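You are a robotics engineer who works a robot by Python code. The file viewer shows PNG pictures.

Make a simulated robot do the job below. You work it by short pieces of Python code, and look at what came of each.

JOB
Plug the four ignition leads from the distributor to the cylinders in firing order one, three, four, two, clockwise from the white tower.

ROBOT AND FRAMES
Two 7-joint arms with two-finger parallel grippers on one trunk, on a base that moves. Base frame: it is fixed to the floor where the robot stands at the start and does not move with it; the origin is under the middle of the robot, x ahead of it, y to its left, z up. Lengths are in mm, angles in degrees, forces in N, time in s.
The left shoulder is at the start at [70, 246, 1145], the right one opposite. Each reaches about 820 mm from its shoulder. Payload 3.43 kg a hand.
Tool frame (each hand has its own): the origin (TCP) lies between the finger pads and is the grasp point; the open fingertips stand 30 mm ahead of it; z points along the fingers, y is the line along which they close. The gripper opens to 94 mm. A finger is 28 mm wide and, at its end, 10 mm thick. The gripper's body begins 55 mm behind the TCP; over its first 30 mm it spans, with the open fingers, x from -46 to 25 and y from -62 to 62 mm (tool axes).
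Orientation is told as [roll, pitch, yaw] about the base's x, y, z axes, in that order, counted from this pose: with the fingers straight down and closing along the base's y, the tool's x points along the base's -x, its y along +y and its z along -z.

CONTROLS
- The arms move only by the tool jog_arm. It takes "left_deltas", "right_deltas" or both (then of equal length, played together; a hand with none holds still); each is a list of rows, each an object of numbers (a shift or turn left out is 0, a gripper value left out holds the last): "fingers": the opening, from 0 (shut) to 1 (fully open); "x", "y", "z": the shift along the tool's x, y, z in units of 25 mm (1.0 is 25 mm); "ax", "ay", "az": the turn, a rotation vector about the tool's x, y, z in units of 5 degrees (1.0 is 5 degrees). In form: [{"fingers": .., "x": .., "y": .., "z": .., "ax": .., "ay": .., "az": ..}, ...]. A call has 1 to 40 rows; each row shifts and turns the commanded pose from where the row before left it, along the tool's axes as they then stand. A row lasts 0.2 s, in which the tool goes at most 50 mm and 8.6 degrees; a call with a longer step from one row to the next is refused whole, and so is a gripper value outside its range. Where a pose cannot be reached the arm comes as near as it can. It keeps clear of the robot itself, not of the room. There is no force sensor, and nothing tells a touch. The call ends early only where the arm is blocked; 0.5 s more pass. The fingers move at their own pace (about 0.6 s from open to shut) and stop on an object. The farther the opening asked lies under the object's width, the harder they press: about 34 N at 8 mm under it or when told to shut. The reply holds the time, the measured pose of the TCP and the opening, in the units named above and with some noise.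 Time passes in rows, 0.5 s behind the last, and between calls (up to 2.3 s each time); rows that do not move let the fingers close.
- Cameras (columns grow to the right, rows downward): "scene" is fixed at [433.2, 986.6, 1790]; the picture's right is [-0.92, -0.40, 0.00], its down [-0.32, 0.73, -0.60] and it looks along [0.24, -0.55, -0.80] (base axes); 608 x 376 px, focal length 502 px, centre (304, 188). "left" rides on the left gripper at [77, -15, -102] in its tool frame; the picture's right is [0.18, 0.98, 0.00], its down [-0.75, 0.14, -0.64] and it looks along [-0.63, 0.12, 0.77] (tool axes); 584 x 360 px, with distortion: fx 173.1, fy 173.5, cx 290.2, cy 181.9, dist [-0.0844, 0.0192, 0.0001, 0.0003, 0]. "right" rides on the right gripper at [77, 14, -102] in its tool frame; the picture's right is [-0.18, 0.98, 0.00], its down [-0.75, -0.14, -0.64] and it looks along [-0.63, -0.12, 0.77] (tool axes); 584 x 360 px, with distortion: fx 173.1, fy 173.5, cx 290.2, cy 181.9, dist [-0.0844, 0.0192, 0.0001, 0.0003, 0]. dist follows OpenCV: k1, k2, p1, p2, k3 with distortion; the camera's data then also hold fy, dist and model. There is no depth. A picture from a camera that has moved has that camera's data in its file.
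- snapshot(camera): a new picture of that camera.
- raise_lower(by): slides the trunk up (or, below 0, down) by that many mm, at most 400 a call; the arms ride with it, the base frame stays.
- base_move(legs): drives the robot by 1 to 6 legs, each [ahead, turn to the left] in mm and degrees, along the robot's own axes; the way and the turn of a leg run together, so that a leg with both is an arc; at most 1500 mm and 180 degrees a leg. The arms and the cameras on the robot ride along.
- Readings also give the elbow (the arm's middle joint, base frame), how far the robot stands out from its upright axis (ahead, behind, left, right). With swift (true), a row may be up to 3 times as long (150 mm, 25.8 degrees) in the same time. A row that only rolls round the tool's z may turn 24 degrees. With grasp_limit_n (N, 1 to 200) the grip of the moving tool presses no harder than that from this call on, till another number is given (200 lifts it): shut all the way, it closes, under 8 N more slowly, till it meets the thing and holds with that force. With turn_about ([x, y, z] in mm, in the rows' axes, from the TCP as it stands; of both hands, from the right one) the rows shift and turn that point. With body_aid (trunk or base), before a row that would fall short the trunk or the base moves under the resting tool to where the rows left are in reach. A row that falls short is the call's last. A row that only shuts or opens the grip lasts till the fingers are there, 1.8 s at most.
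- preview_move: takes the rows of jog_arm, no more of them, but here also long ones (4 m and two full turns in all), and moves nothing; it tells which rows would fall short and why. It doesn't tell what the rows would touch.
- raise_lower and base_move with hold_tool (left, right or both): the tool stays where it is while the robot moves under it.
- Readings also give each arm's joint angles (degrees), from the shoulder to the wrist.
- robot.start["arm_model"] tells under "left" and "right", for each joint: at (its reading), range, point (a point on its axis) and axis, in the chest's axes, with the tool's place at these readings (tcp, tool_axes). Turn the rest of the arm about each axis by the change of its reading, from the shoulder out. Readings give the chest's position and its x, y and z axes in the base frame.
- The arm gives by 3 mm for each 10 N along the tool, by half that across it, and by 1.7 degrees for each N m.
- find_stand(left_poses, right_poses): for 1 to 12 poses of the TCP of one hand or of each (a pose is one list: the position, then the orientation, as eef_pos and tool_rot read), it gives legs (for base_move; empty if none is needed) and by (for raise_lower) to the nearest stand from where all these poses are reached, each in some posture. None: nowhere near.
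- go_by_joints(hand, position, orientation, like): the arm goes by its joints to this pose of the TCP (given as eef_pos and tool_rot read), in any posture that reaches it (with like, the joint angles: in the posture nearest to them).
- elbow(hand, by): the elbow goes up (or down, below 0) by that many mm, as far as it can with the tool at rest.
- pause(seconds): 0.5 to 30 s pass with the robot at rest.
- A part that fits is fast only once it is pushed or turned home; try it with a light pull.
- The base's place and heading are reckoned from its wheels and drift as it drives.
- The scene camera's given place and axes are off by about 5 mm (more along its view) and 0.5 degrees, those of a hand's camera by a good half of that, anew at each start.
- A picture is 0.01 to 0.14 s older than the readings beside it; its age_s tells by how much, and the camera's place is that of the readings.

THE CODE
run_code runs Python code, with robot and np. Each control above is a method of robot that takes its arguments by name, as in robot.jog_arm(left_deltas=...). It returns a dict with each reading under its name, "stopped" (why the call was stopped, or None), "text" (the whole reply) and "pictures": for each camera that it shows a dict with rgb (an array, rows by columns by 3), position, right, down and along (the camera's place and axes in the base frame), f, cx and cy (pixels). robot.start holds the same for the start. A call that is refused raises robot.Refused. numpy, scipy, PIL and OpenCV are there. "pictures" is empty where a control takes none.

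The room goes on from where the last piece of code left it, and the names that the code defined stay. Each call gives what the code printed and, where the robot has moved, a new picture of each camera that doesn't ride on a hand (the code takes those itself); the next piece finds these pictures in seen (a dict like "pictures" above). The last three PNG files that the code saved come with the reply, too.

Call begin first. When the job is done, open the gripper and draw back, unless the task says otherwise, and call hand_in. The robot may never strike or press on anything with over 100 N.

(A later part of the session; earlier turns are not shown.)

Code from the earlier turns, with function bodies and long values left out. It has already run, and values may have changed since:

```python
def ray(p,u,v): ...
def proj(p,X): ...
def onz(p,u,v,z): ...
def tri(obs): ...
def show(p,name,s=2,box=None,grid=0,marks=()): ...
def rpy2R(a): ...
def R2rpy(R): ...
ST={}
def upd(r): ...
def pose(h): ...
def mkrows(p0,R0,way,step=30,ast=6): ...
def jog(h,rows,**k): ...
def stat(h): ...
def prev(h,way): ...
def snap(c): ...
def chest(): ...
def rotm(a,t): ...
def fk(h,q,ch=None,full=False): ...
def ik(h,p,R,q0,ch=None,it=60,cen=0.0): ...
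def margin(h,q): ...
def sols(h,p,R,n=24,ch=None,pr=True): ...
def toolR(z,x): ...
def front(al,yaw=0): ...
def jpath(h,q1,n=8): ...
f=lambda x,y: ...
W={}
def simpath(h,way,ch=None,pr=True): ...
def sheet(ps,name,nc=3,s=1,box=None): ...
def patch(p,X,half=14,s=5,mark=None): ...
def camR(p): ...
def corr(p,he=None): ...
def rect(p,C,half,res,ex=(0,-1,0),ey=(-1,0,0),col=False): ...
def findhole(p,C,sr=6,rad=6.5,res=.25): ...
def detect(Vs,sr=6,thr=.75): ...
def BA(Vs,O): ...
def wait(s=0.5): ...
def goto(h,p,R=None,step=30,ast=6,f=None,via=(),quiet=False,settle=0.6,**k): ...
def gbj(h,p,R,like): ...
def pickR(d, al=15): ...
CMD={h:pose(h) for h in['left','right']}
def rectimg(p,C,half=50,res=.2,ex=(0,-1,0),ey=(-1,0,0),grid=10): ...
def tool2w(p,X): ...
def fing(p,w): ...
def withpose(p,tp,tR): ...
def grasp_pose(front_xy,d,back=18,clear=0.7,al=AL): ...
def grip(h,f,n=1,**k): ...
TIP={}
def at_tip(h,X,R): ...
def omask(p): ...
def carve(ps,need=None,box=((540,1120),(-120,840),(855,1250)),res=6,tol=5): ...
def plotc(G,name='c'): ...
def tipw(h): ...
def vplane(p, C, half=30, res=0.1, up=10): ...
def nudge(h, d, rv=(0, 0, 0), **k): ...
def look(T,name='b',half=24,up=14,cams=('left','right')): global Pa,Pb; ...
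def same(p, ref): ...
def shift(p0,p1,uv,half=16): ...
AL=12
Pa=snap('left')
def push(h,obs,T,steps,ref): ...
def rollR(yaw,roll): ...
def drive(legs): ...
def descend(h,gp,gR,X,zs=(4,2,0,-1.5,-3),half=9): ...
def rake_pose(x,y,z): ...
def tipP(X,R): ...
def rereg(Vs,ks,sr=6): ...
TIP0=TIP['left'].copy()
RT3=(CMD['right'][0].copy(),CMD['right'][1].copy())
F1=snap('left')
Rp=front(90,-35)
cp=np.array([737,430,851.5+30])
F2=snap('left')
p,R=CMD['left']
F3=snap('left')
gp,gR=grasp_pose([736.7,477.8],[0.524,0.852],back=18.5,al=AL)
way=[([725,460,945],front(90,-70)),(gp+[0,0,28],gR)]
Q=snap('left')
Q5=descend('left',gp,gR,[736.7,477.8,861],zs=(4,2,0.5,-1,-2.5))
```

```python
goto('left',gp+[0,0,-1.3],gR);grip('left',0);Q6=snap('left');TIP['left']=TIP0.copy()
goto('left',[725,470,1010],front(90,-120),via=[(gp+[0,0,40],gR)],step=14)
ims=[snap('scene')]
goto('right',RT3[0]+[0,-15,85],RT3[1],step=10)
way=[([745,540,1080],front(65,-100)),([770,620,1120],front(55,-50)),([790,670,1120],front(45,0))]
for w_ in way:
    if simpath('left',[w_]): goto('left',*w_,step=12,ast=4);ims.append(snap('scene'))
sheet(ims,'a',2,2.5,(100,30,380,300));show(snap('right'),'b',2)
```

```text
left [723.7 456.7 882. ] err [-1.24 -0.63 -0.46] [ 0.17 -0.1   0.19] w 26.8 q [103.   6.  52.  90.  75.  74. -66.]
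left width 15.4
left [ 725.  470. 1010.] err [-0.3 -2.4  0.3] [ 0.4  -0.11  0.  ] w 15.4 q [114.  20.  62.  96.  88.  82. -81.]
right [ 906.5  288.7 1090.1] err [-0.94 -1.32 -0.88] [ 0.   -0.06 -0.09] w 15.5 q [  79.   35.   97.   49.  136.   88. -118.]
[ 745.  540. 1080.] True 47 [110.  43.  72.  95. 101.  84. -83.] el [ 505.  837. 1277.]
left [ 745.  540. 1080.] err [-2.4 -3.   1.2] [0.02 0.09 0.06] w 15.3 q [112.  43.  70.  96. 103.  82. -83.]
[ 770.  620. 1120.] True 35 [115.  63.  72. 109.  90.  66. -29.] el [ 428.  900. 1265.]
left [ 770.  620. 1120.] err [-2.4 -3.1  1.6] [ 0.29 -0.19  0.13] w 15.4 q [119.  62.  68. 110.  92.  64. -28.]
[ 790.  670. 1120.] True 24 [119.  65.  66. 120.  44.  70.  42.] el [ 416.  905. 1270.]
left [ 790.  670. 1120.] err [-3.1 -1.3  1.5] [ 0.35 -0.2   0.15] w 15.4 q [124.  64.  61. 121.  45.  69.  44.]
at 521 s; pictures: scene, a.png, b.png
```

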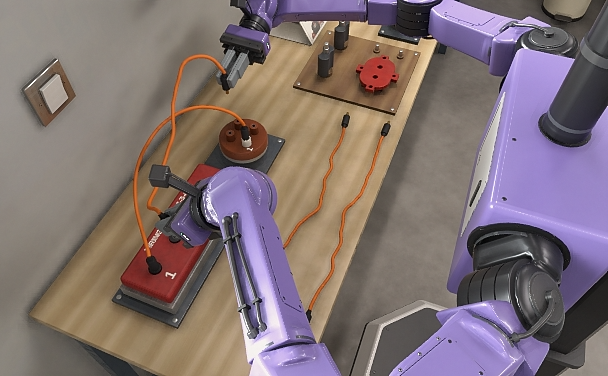

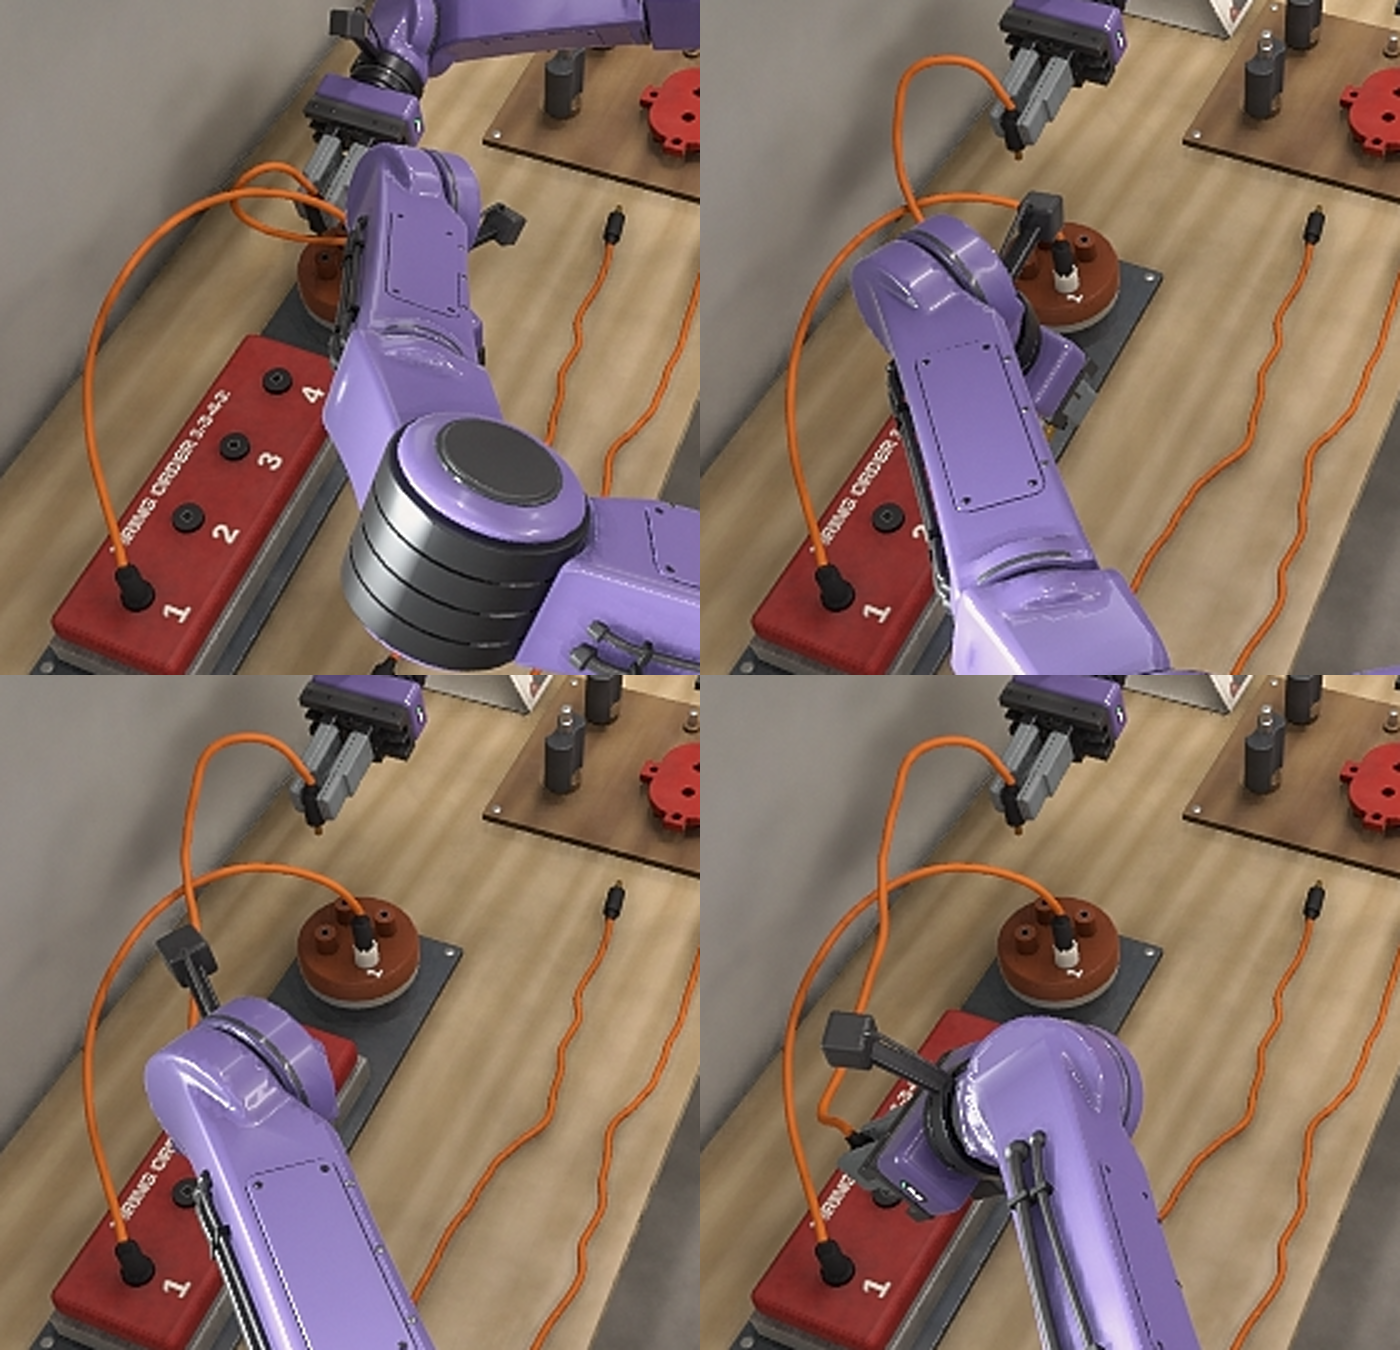

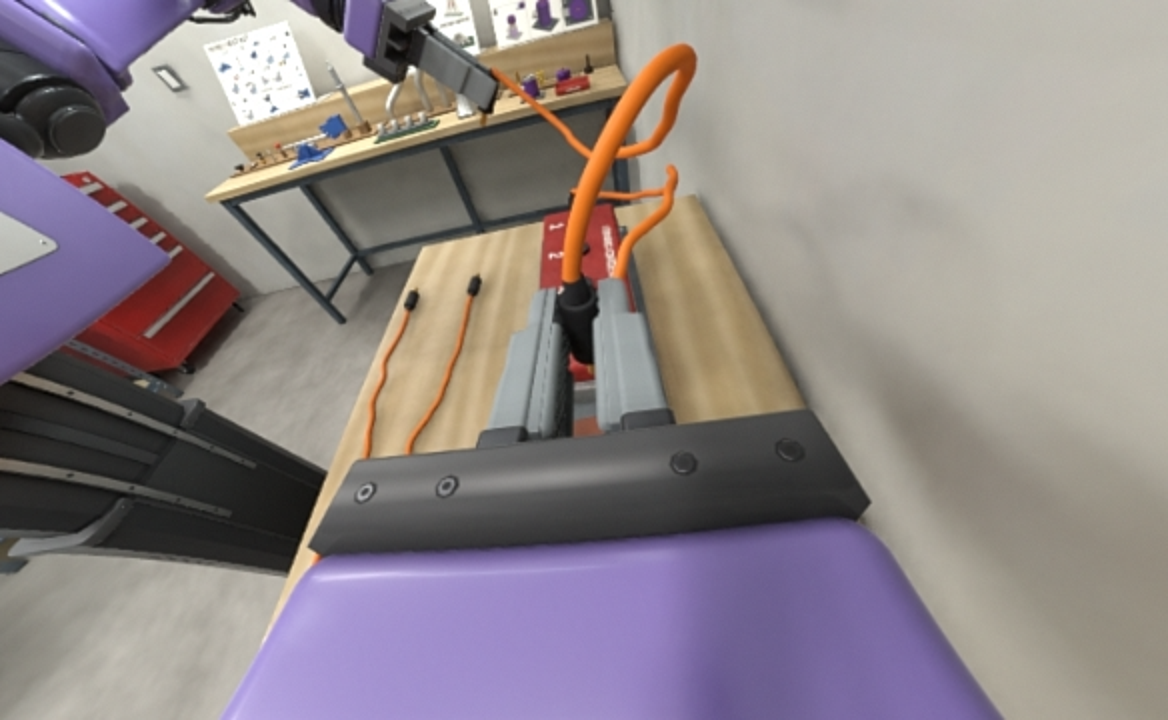

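```python
goto('right',RT3[0],RT3[1],via=[(RT3[0]+[0,-20,15],RT3[1])],step=10)
RiL=front(AL,0)
way=[([820,620,1070],front(30,0)),(at_tip('left',W['c3']+[-2,0,45],RiL),RiL)]
if simpath('left',way): goto('left',*way[-1],via=way[:-1],step=12,ast=3)
look(W['t3'],half=35,up=25);show(Pa,'a',2.5,grid=50)
```

```text
right [ 906.5  303.7 1005.1] err [ 0.36 -2.42 -1.38] [ 0.   -0.1  -0.09] w 15.5 q [  72.   28.   96.   38.  136.   90. -128.]
[ 820.  620. 1070.] True 23 [111.  54.  60. 121.  12.  64.  73.] el [ 464.  878. 1262.]
[ 851.  533. 1013.] True 28 [ 94.  34.  59. 108. -26.  80.  93.] el [ 542.  802. 1212.]
left [ 851.3  533.1 1013. ] err [-1.67  0.12  1.1 ] [ 0.12 -0.2   0.29] w 15.3 q [ 95.  33.  58. 108. -26.  81.  93.]
right in picture = [-0.84 -0.54  0.  ] cam [ 762.1   546.72 1109.12]
right in picture = [0.99 0.16 0.  ] cam [ 922.29  221.29 1099.37]
at 529 s; pictures: scene, b.png, a.png
```

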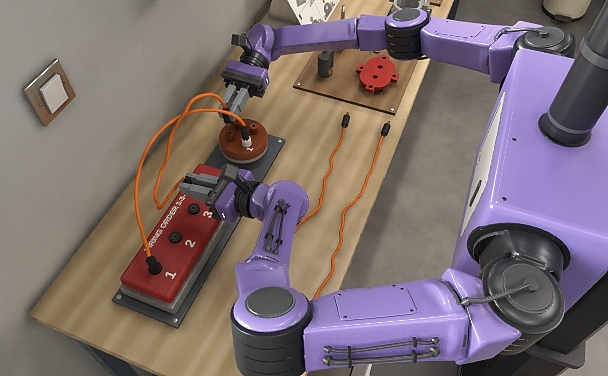

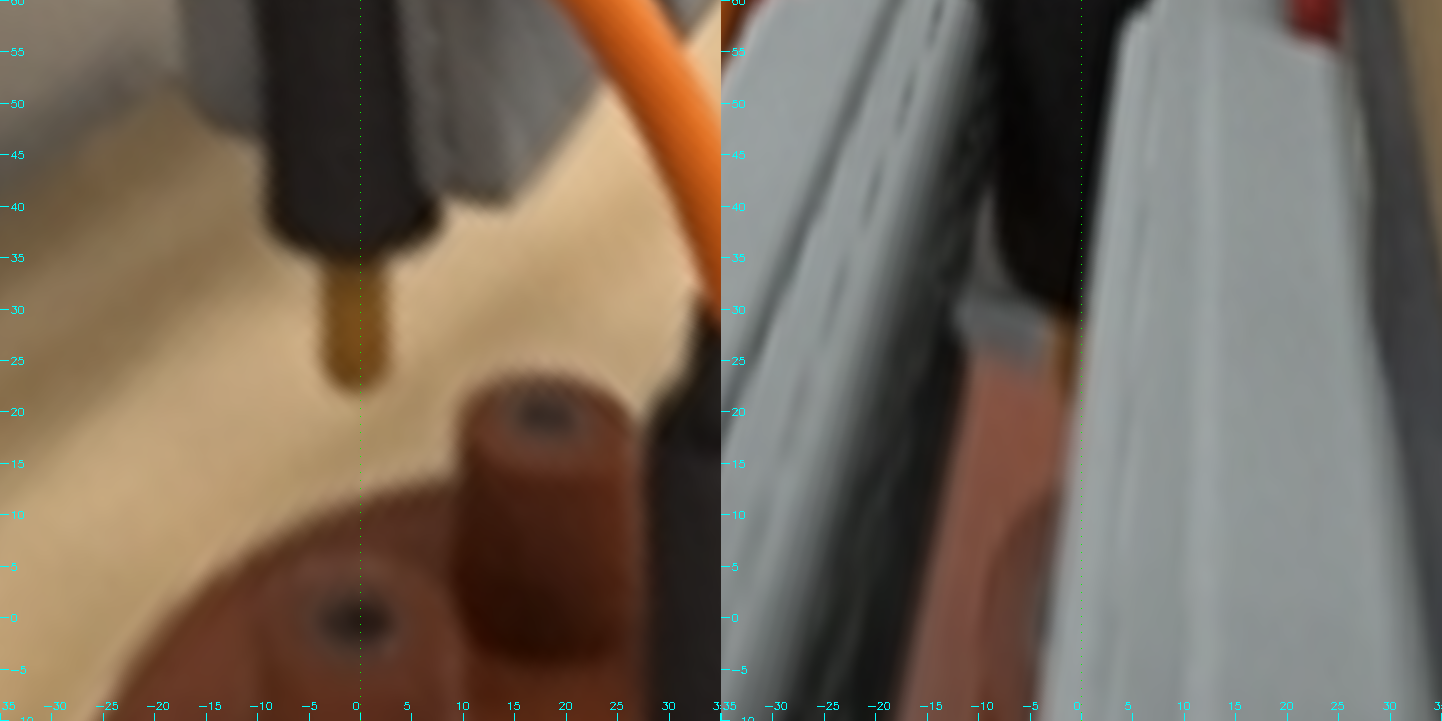

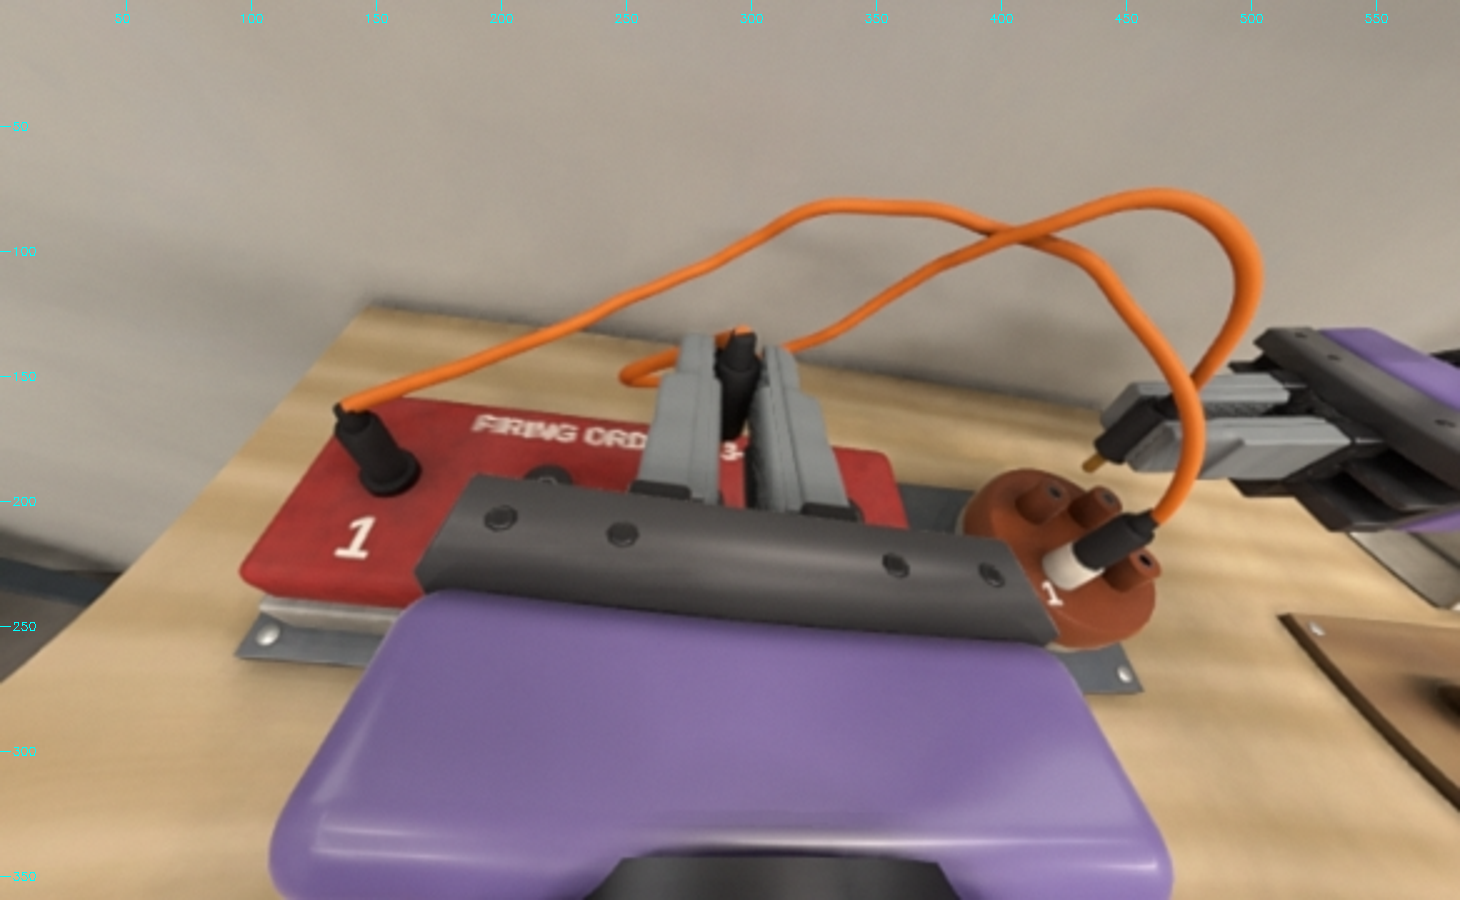

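```python
nudge('right',[0,0,-19],step=4)
look(W['t3'],half=25,up=15)
```

```text
right [906.5 303.7 986.1] err [-0.84 -1.32 -1.38] [ 0.   -0.12 -0.19] w 15.5 q [  71.   26.   96.   35.  136.   91. -130.]
right in picture = [-0.84 -0.54  0.  ] cam [ 762.1   546.72 1109.12]
right in picture = [0.99 0.15 0.  ] cam [ 921.29  222.68 1083.38]
at 531 s; pictures: scene, b.png
```

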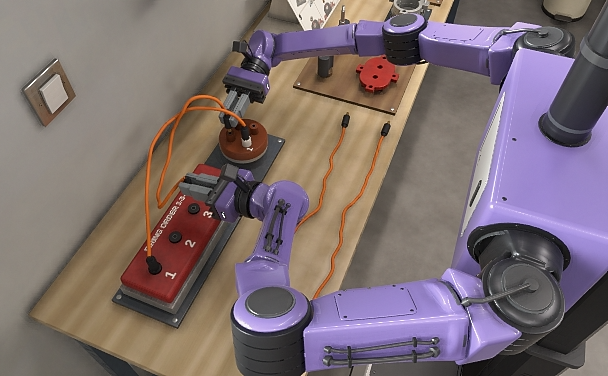

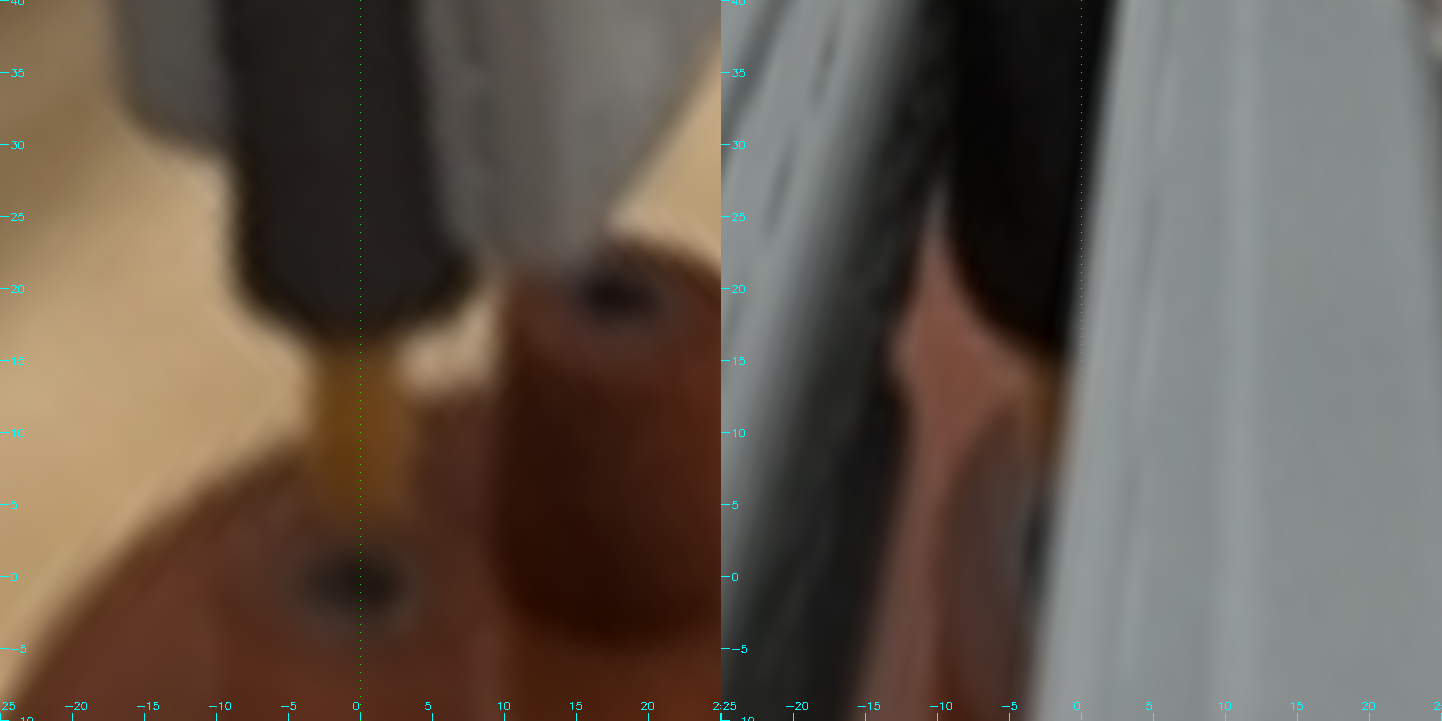

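```python
Pobs=Pa
push('right','left',W['t3'],(-5,-4,-3,-3),Pobs)
```

```text
cmd z 981.1  z 980.9 err [ 0.16 -2.42 -0.18] [ 0.   -0.12 -0.19] w 15.5
cmd z 977.1  z 976.8 err [-0.94 -0.92 -0.28] [ 0.01 -0.19 -0.18] w 15.5
cmd z 974.1  z 975.4 err [-0.54 -2.42  1.32] [ 0.01 -0.23 -0.18] w 15.5
cmd z 971.1  z 971.3 err [-0.34 -2.22  0.22] [ 0.11 -0.2   0.02] w 15.5
at 537 s; pictures: scene, b.png
```

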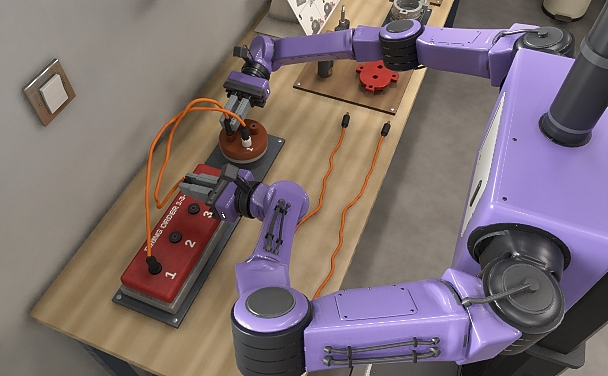

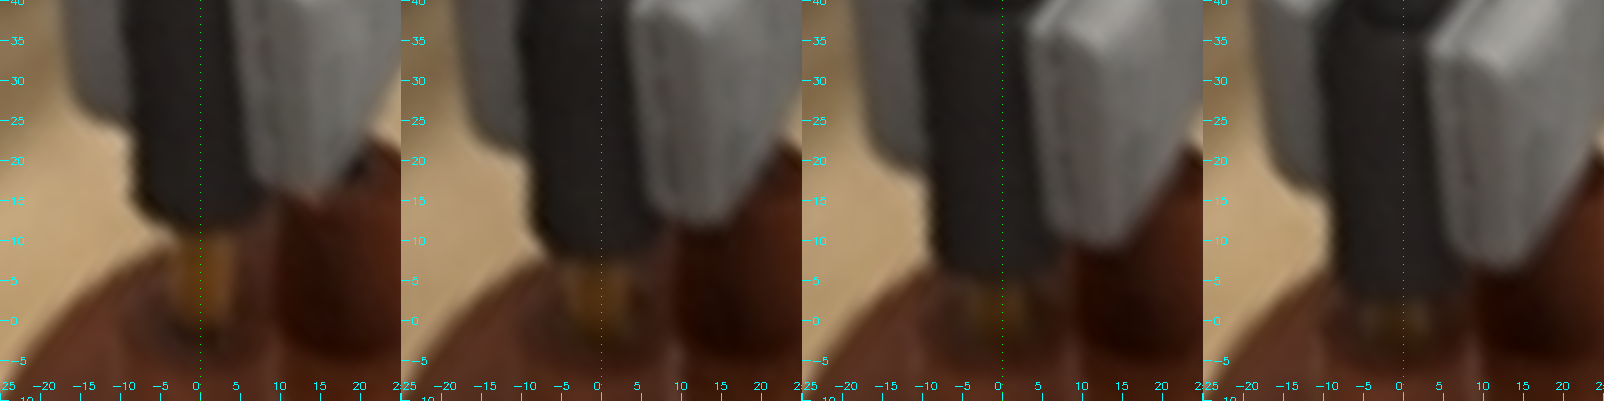

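```python
push('right','left',W['t3'],(-3,-3,-2,-2,-1.5,-1.5),Pobs)
```

```text
cmd z 968.1  z 970.2 err [-0.64 -2.52  2.12] [ 0.21 -0.26 -0.07] w 15.5
cmd z 965.1  z 968.5 err [-0.94 -3.02  3.42] [ 0.63 -0.45  0.05] w 15.5
cmd z 963.1  z 966.7 err [-1.64 -2.62  3.62] [ 0.82 -0.38 -0.16] w 15.5
cmd z 961.1  z 965.0 err [-0.04 -2.82  3.92] [ 0.52 -0.32  0.04] w 15.5
cmd z 959.6  z 962.9 err [-0.04 -2.32  3.32] [ 0.62 -0.31  0.04] w 15.5
cmd z 958.1  z 962.8 err [-0.04 -2.42  4.72] [ 0.62 -0.33 -0.06] w 15.5
at 544 s; pictures: scene, b.png
```

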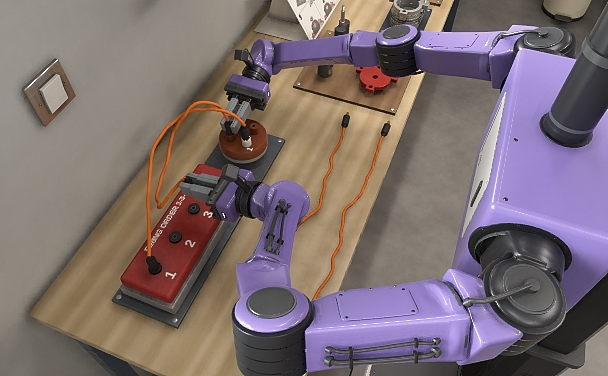

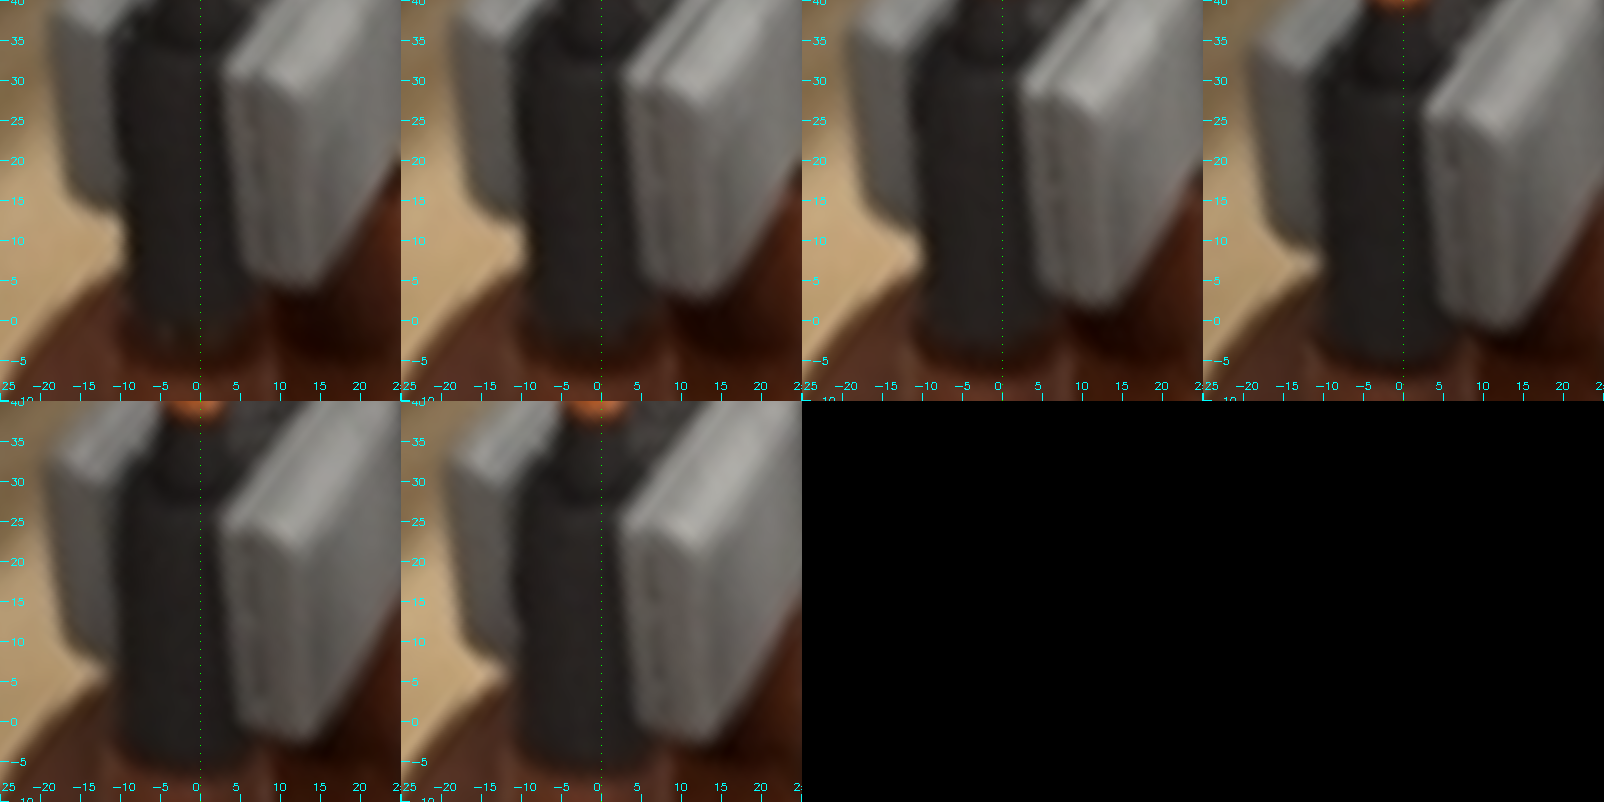

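```python
push('right','left',W['t3'],(-1,6,3.5,-7.5,4.3),Pobs)
grip('right',0.3)
p,R=CMD['right'];goto('right',p-55*R[:,2]+[0,0,6],R,step=10)
look(W['t3'],'c',half=30,up=20)
```

```text
cmd z 957.1  z 962.7 err [-0.04 -2.52  5.62] [ 0.82 -0.32 -0.26] w 15.5
cmd z 963.1  z 962.9 err [-0.04 -2.32 -0.18] [ 0.51 -0.14 -0.18] w 15.5
cmd z 966.6  z 963.3 err [ 0.26 -1.82 -3.28] [-0.2   0.14 -0.12] w 15.5
cmd z 959.1  z 962.8 err [-0.14 -2.52  3.72] [ 0.81 -0.29 -0.37] w 15.5
cmd z 963.4  z 963.0 err [ 0.06 -2.12 -0.38] [ 0.2  -0.1  -0.39] w 15.5
right width 28.4
right [908.4 250.  980.8] err [-3.01 -2.05 -2.71] [ 0.1  -0.06 -0.09] w 28.4 q [  72.   27.   92.   28.  136.  101. -138.]
right in picture = [-0.84 -0.54  0.  ] cam [ 762.9   547.31 1108.71]
right in picture = [1.  0.1 0. ] cam [ 920.9   167.9  1073.49]
at 555 s; pictures: scene, b.png, c.png
```

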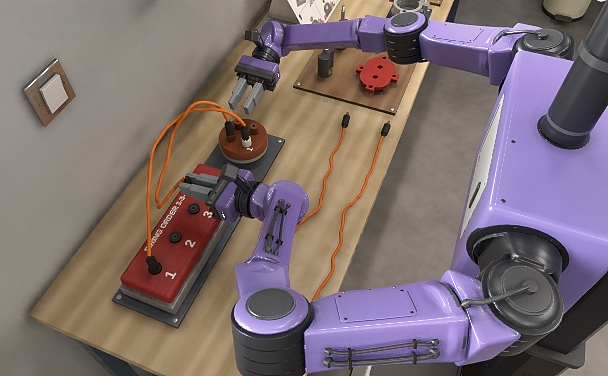

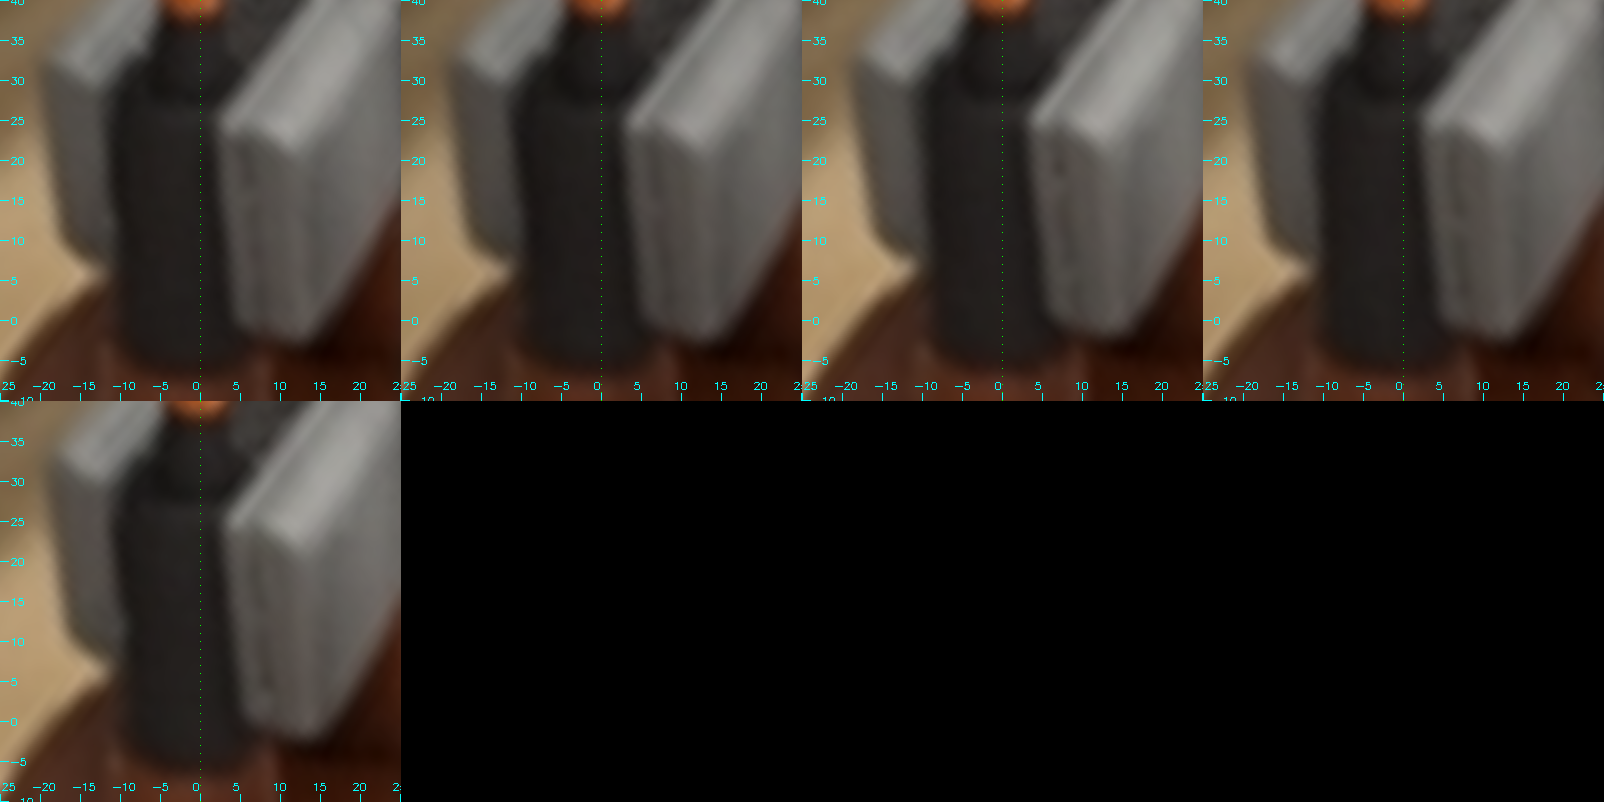

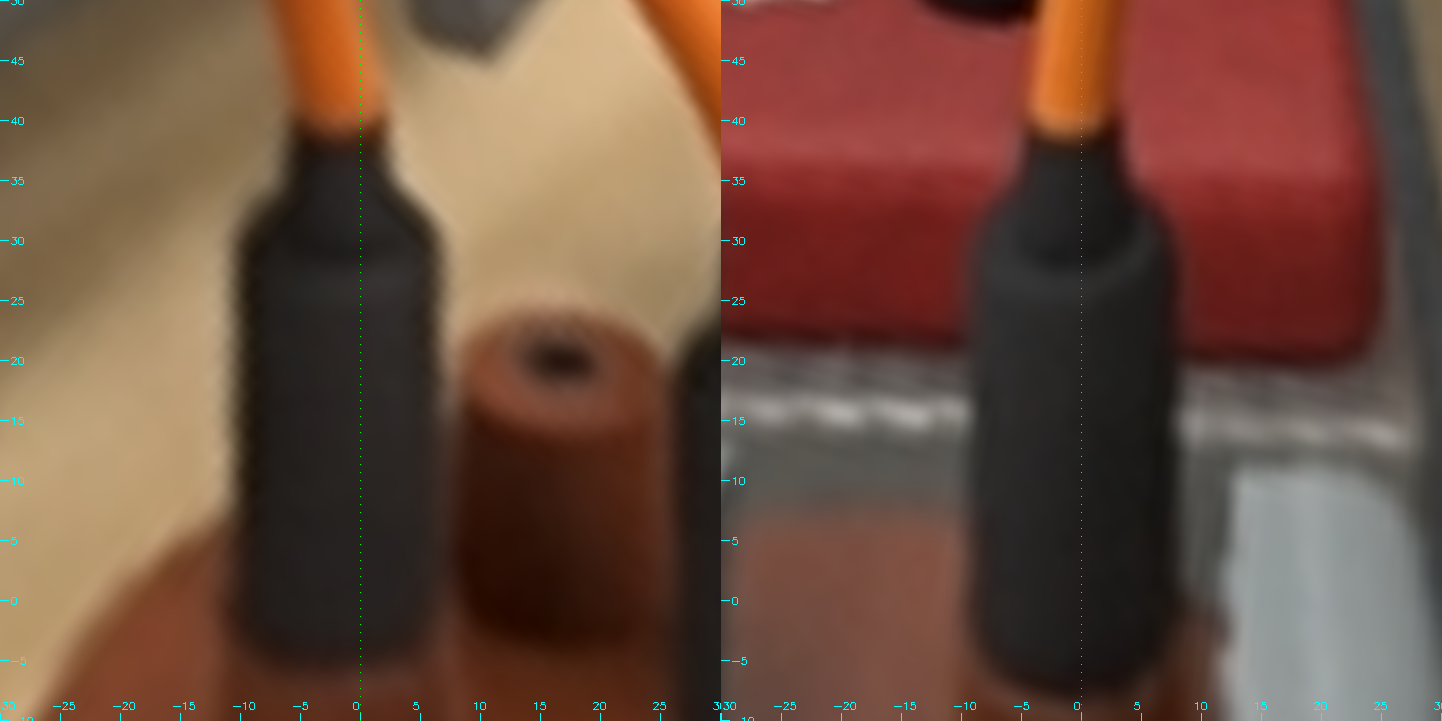

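```python
way=[([800,190,1010],front(30,92)),([740,290,1000],front(30,85)),([783,402,952],front(22,70))]
if simpath('right',way): goto('right',*way[-1],via=way[:-1],step=22,ast=4)
goto('left',at_tip('left',W['c3']+[-0.5,0,8],RiL),RiL,step=8)
look(W['c3'],half=25,up=15,cams=('right','left'));show(Pa,'a',2.5,grid=50)
```

```text
[ 800.  190. 1010.] True 31 [  76.   63.   93.   84.  124.   78. -110.] el [ 494.  -81. 1167.]
[ 740.  290. 1000.] True 36 [ 73.  67.  92. 108. 123.  47. -82.] el [ 478.  -91. 1163.]
[783. 402. 952.] True 37 [ 67.  48.  89. 101. 118.  14. -58.] el [ 537.  -27. 1117.]
right [783. 402. 952.] err [-1.1 -2.3  1. ] [ 0.16  0.14 -0.24] w 28.4 q [ 71.  48.  84. 102. 129.  12. -65.]
left [852.8 533.1 976. ] err [-2.17 -0.78  0.8 ] [ 0.1  -0.2   0.19] w 15.3 q [ 92.  31.  57. 105. -30.  81.  96.]
right in picture = [ 0.88 -0.47  0.  ] cam [ 773.04  336.83 1060.7 ]
right in picture = [-0.12 -0.99  0.  ] cam [ 761.8   547.22 1071.51]
at 562 s; pictures: scene, b.png, a.png
```

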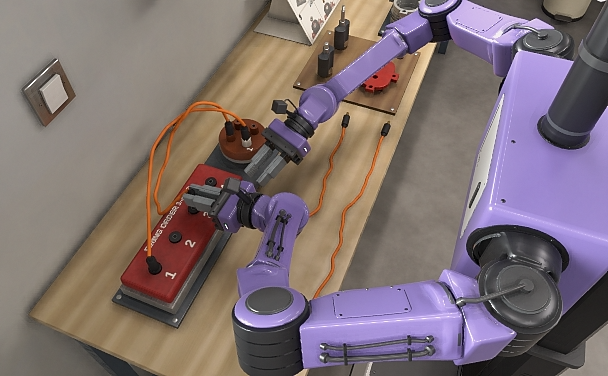

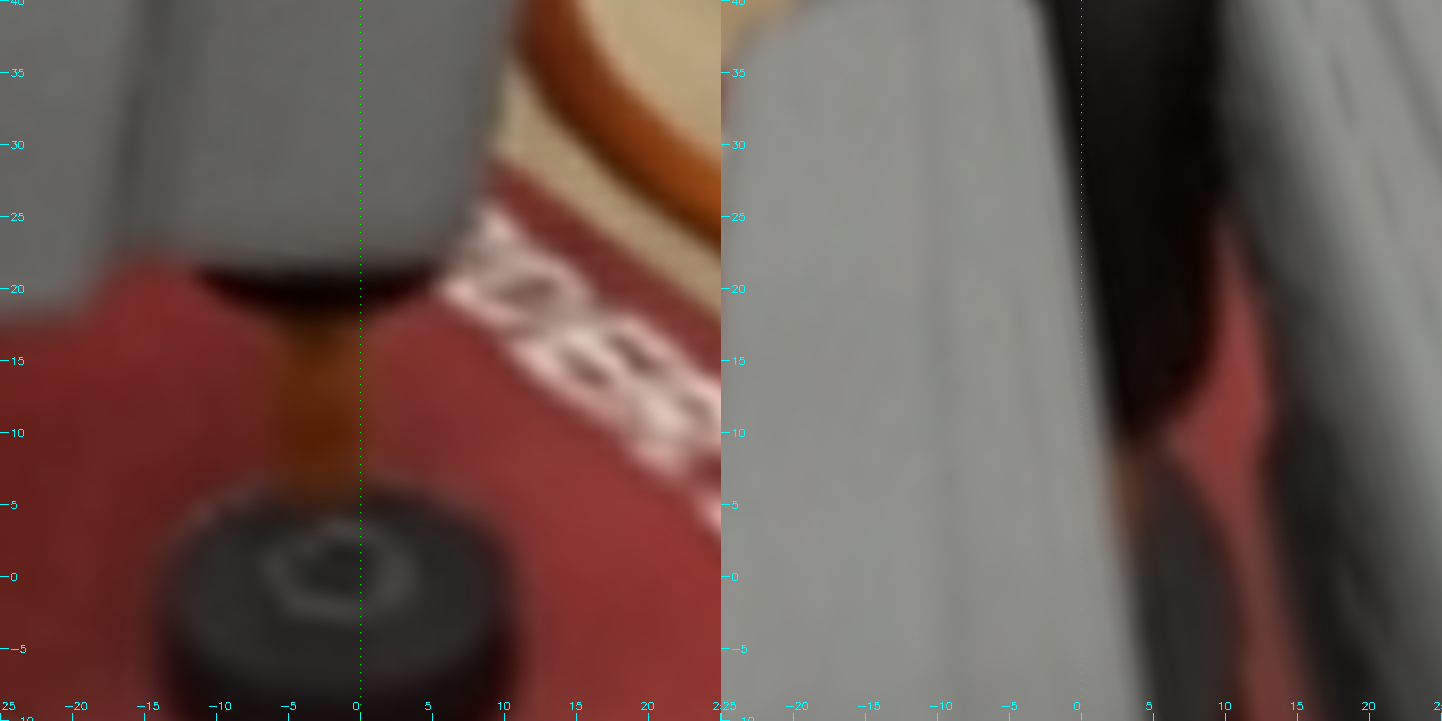

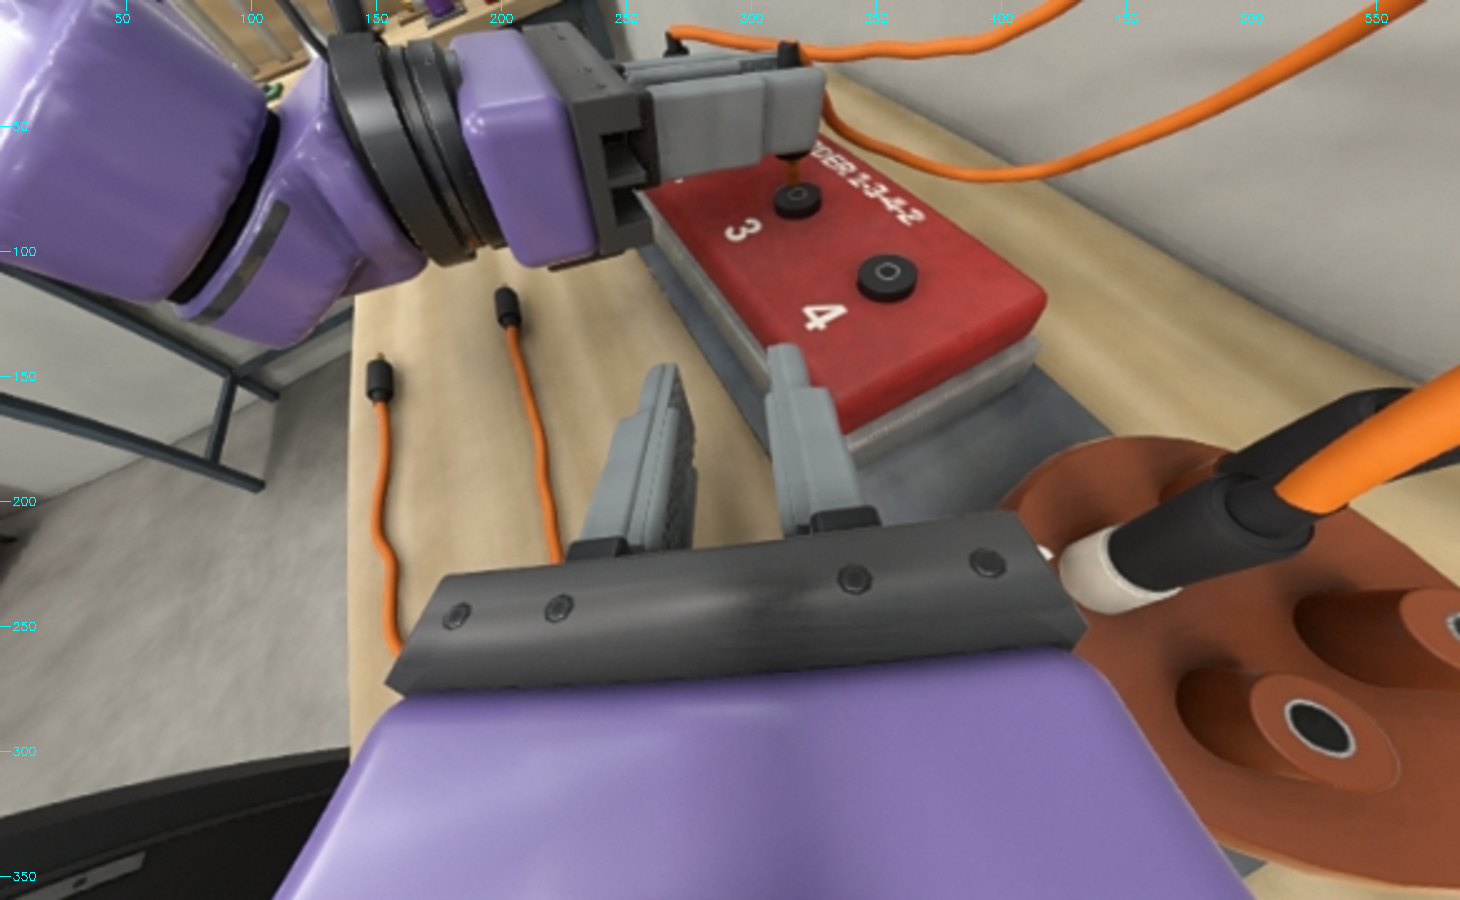

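```python
nudge('left',[2.4,1.8,-1])
look(W['c3'],half=25,up=15,cams=('right','left'))
```

```text
left [855.2 534.9 975. ] err [-1.67 -1.48  0.7 ] [ 0.1  -0.2   0.19] w 15.3 q [ 91.  31.  57. 104. -30.  81.  96.]
right in picture = [ 0.88 -0.47  0.  ] cam [ 773.04  336.83 1060.8 ]
right in picture = [-0.13 -0.99  0.  ] cam [ 764.9   548.41 1072.32]
at 563 s; pictures: scene, b.png
```

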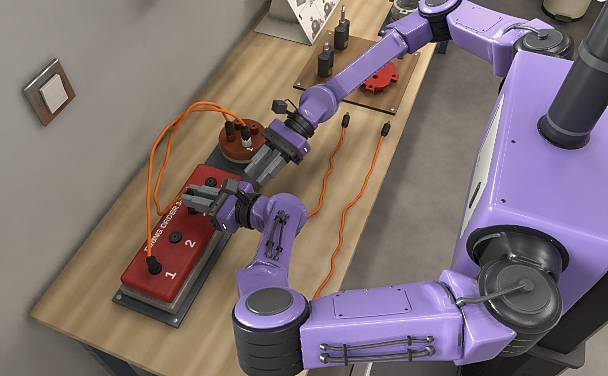

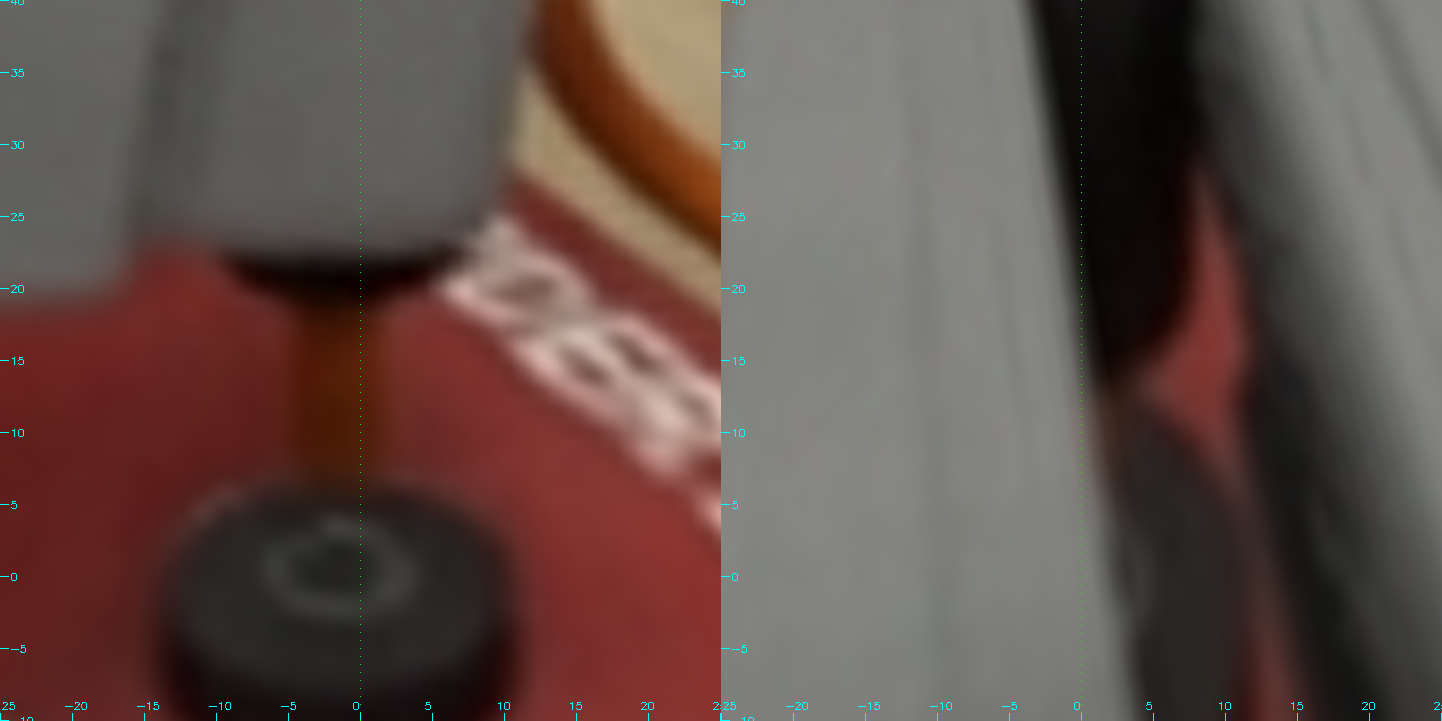

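```python
Pobs=Pa
push('left','right',W['c3'],(-6,-4,-3,-3),Pobs)
```

```text
cmd z 969.0  z 969.6 err [-0.47 -2.08  0.6 ] [ 0.1  -0.2   0.09] w 15.3
cmd z 965.0  z 966.2 err [-3.07 -1.28  1.2 ] [-0.04 -0.1   0.2 ] w 15.3
cmd z 962.0  z 964.1 err [-2.57 -1.38  2.1 ] [-0.08 -0.5   0.01] w 15.3
cmd z 959.0  z 961.6 err [-2.97 -0.78  2.6 ] [ 0.  -0.3  0.1] w 15.3
at 570 s; pictures: scene, b.png
```

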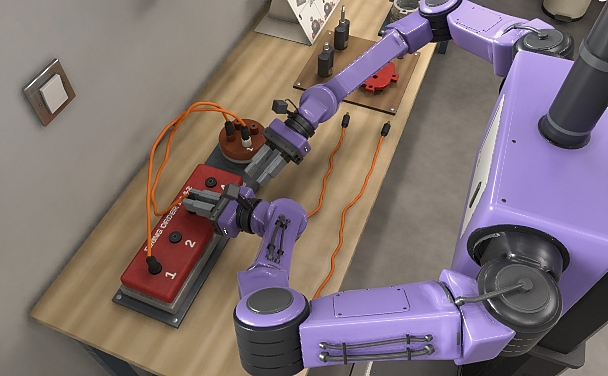

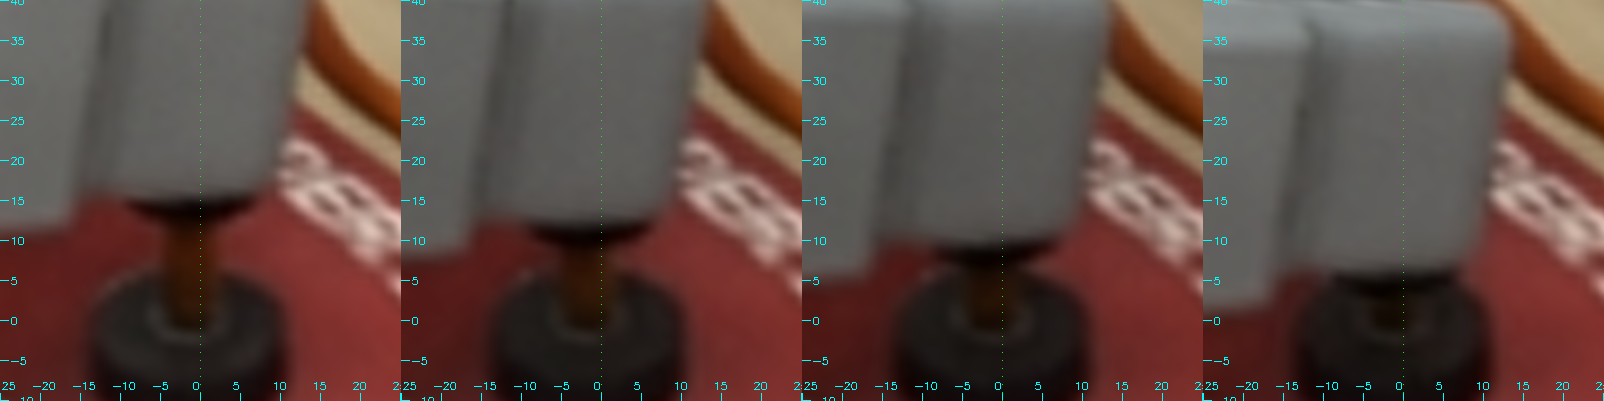

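```python
push('left','right',W['c3'],(-3,-3,-2,-2,-1.5,-1.5),Pobs)
```

```text
cmd z 956.0  z 959.6 err [-3.77 -2.08  3.6 ] [-0.  -0.6 -0.1] w 15.3
cmd z 953.0  z 958.1 err [-2.97 -1.48  5.1 ] [ 0.02 -0.8  -0.1 ] w 15.3
cmd z 951.0  z 956.9 err [-2.87 -1.18  5.9 ] [ 0.04 -1.    0.1 ] w 15.3
cmd z 949.0  z 956.1 err [-2.97 -0.88  7.1 ] [ 0.02 -1.1   0.1 ] w 15.3
cmd z 947.5  z 953.1 err [-3.77  0.22  5.6 ] [ 0.  -0.9  0.2] w 15.3
cmd z 946.0  z 952.6 err [-3.47 -2.18  6.6 ] [ 0.  -0.9  0.2] w 15.3
at 576 s; pictures: scene, b.png
```

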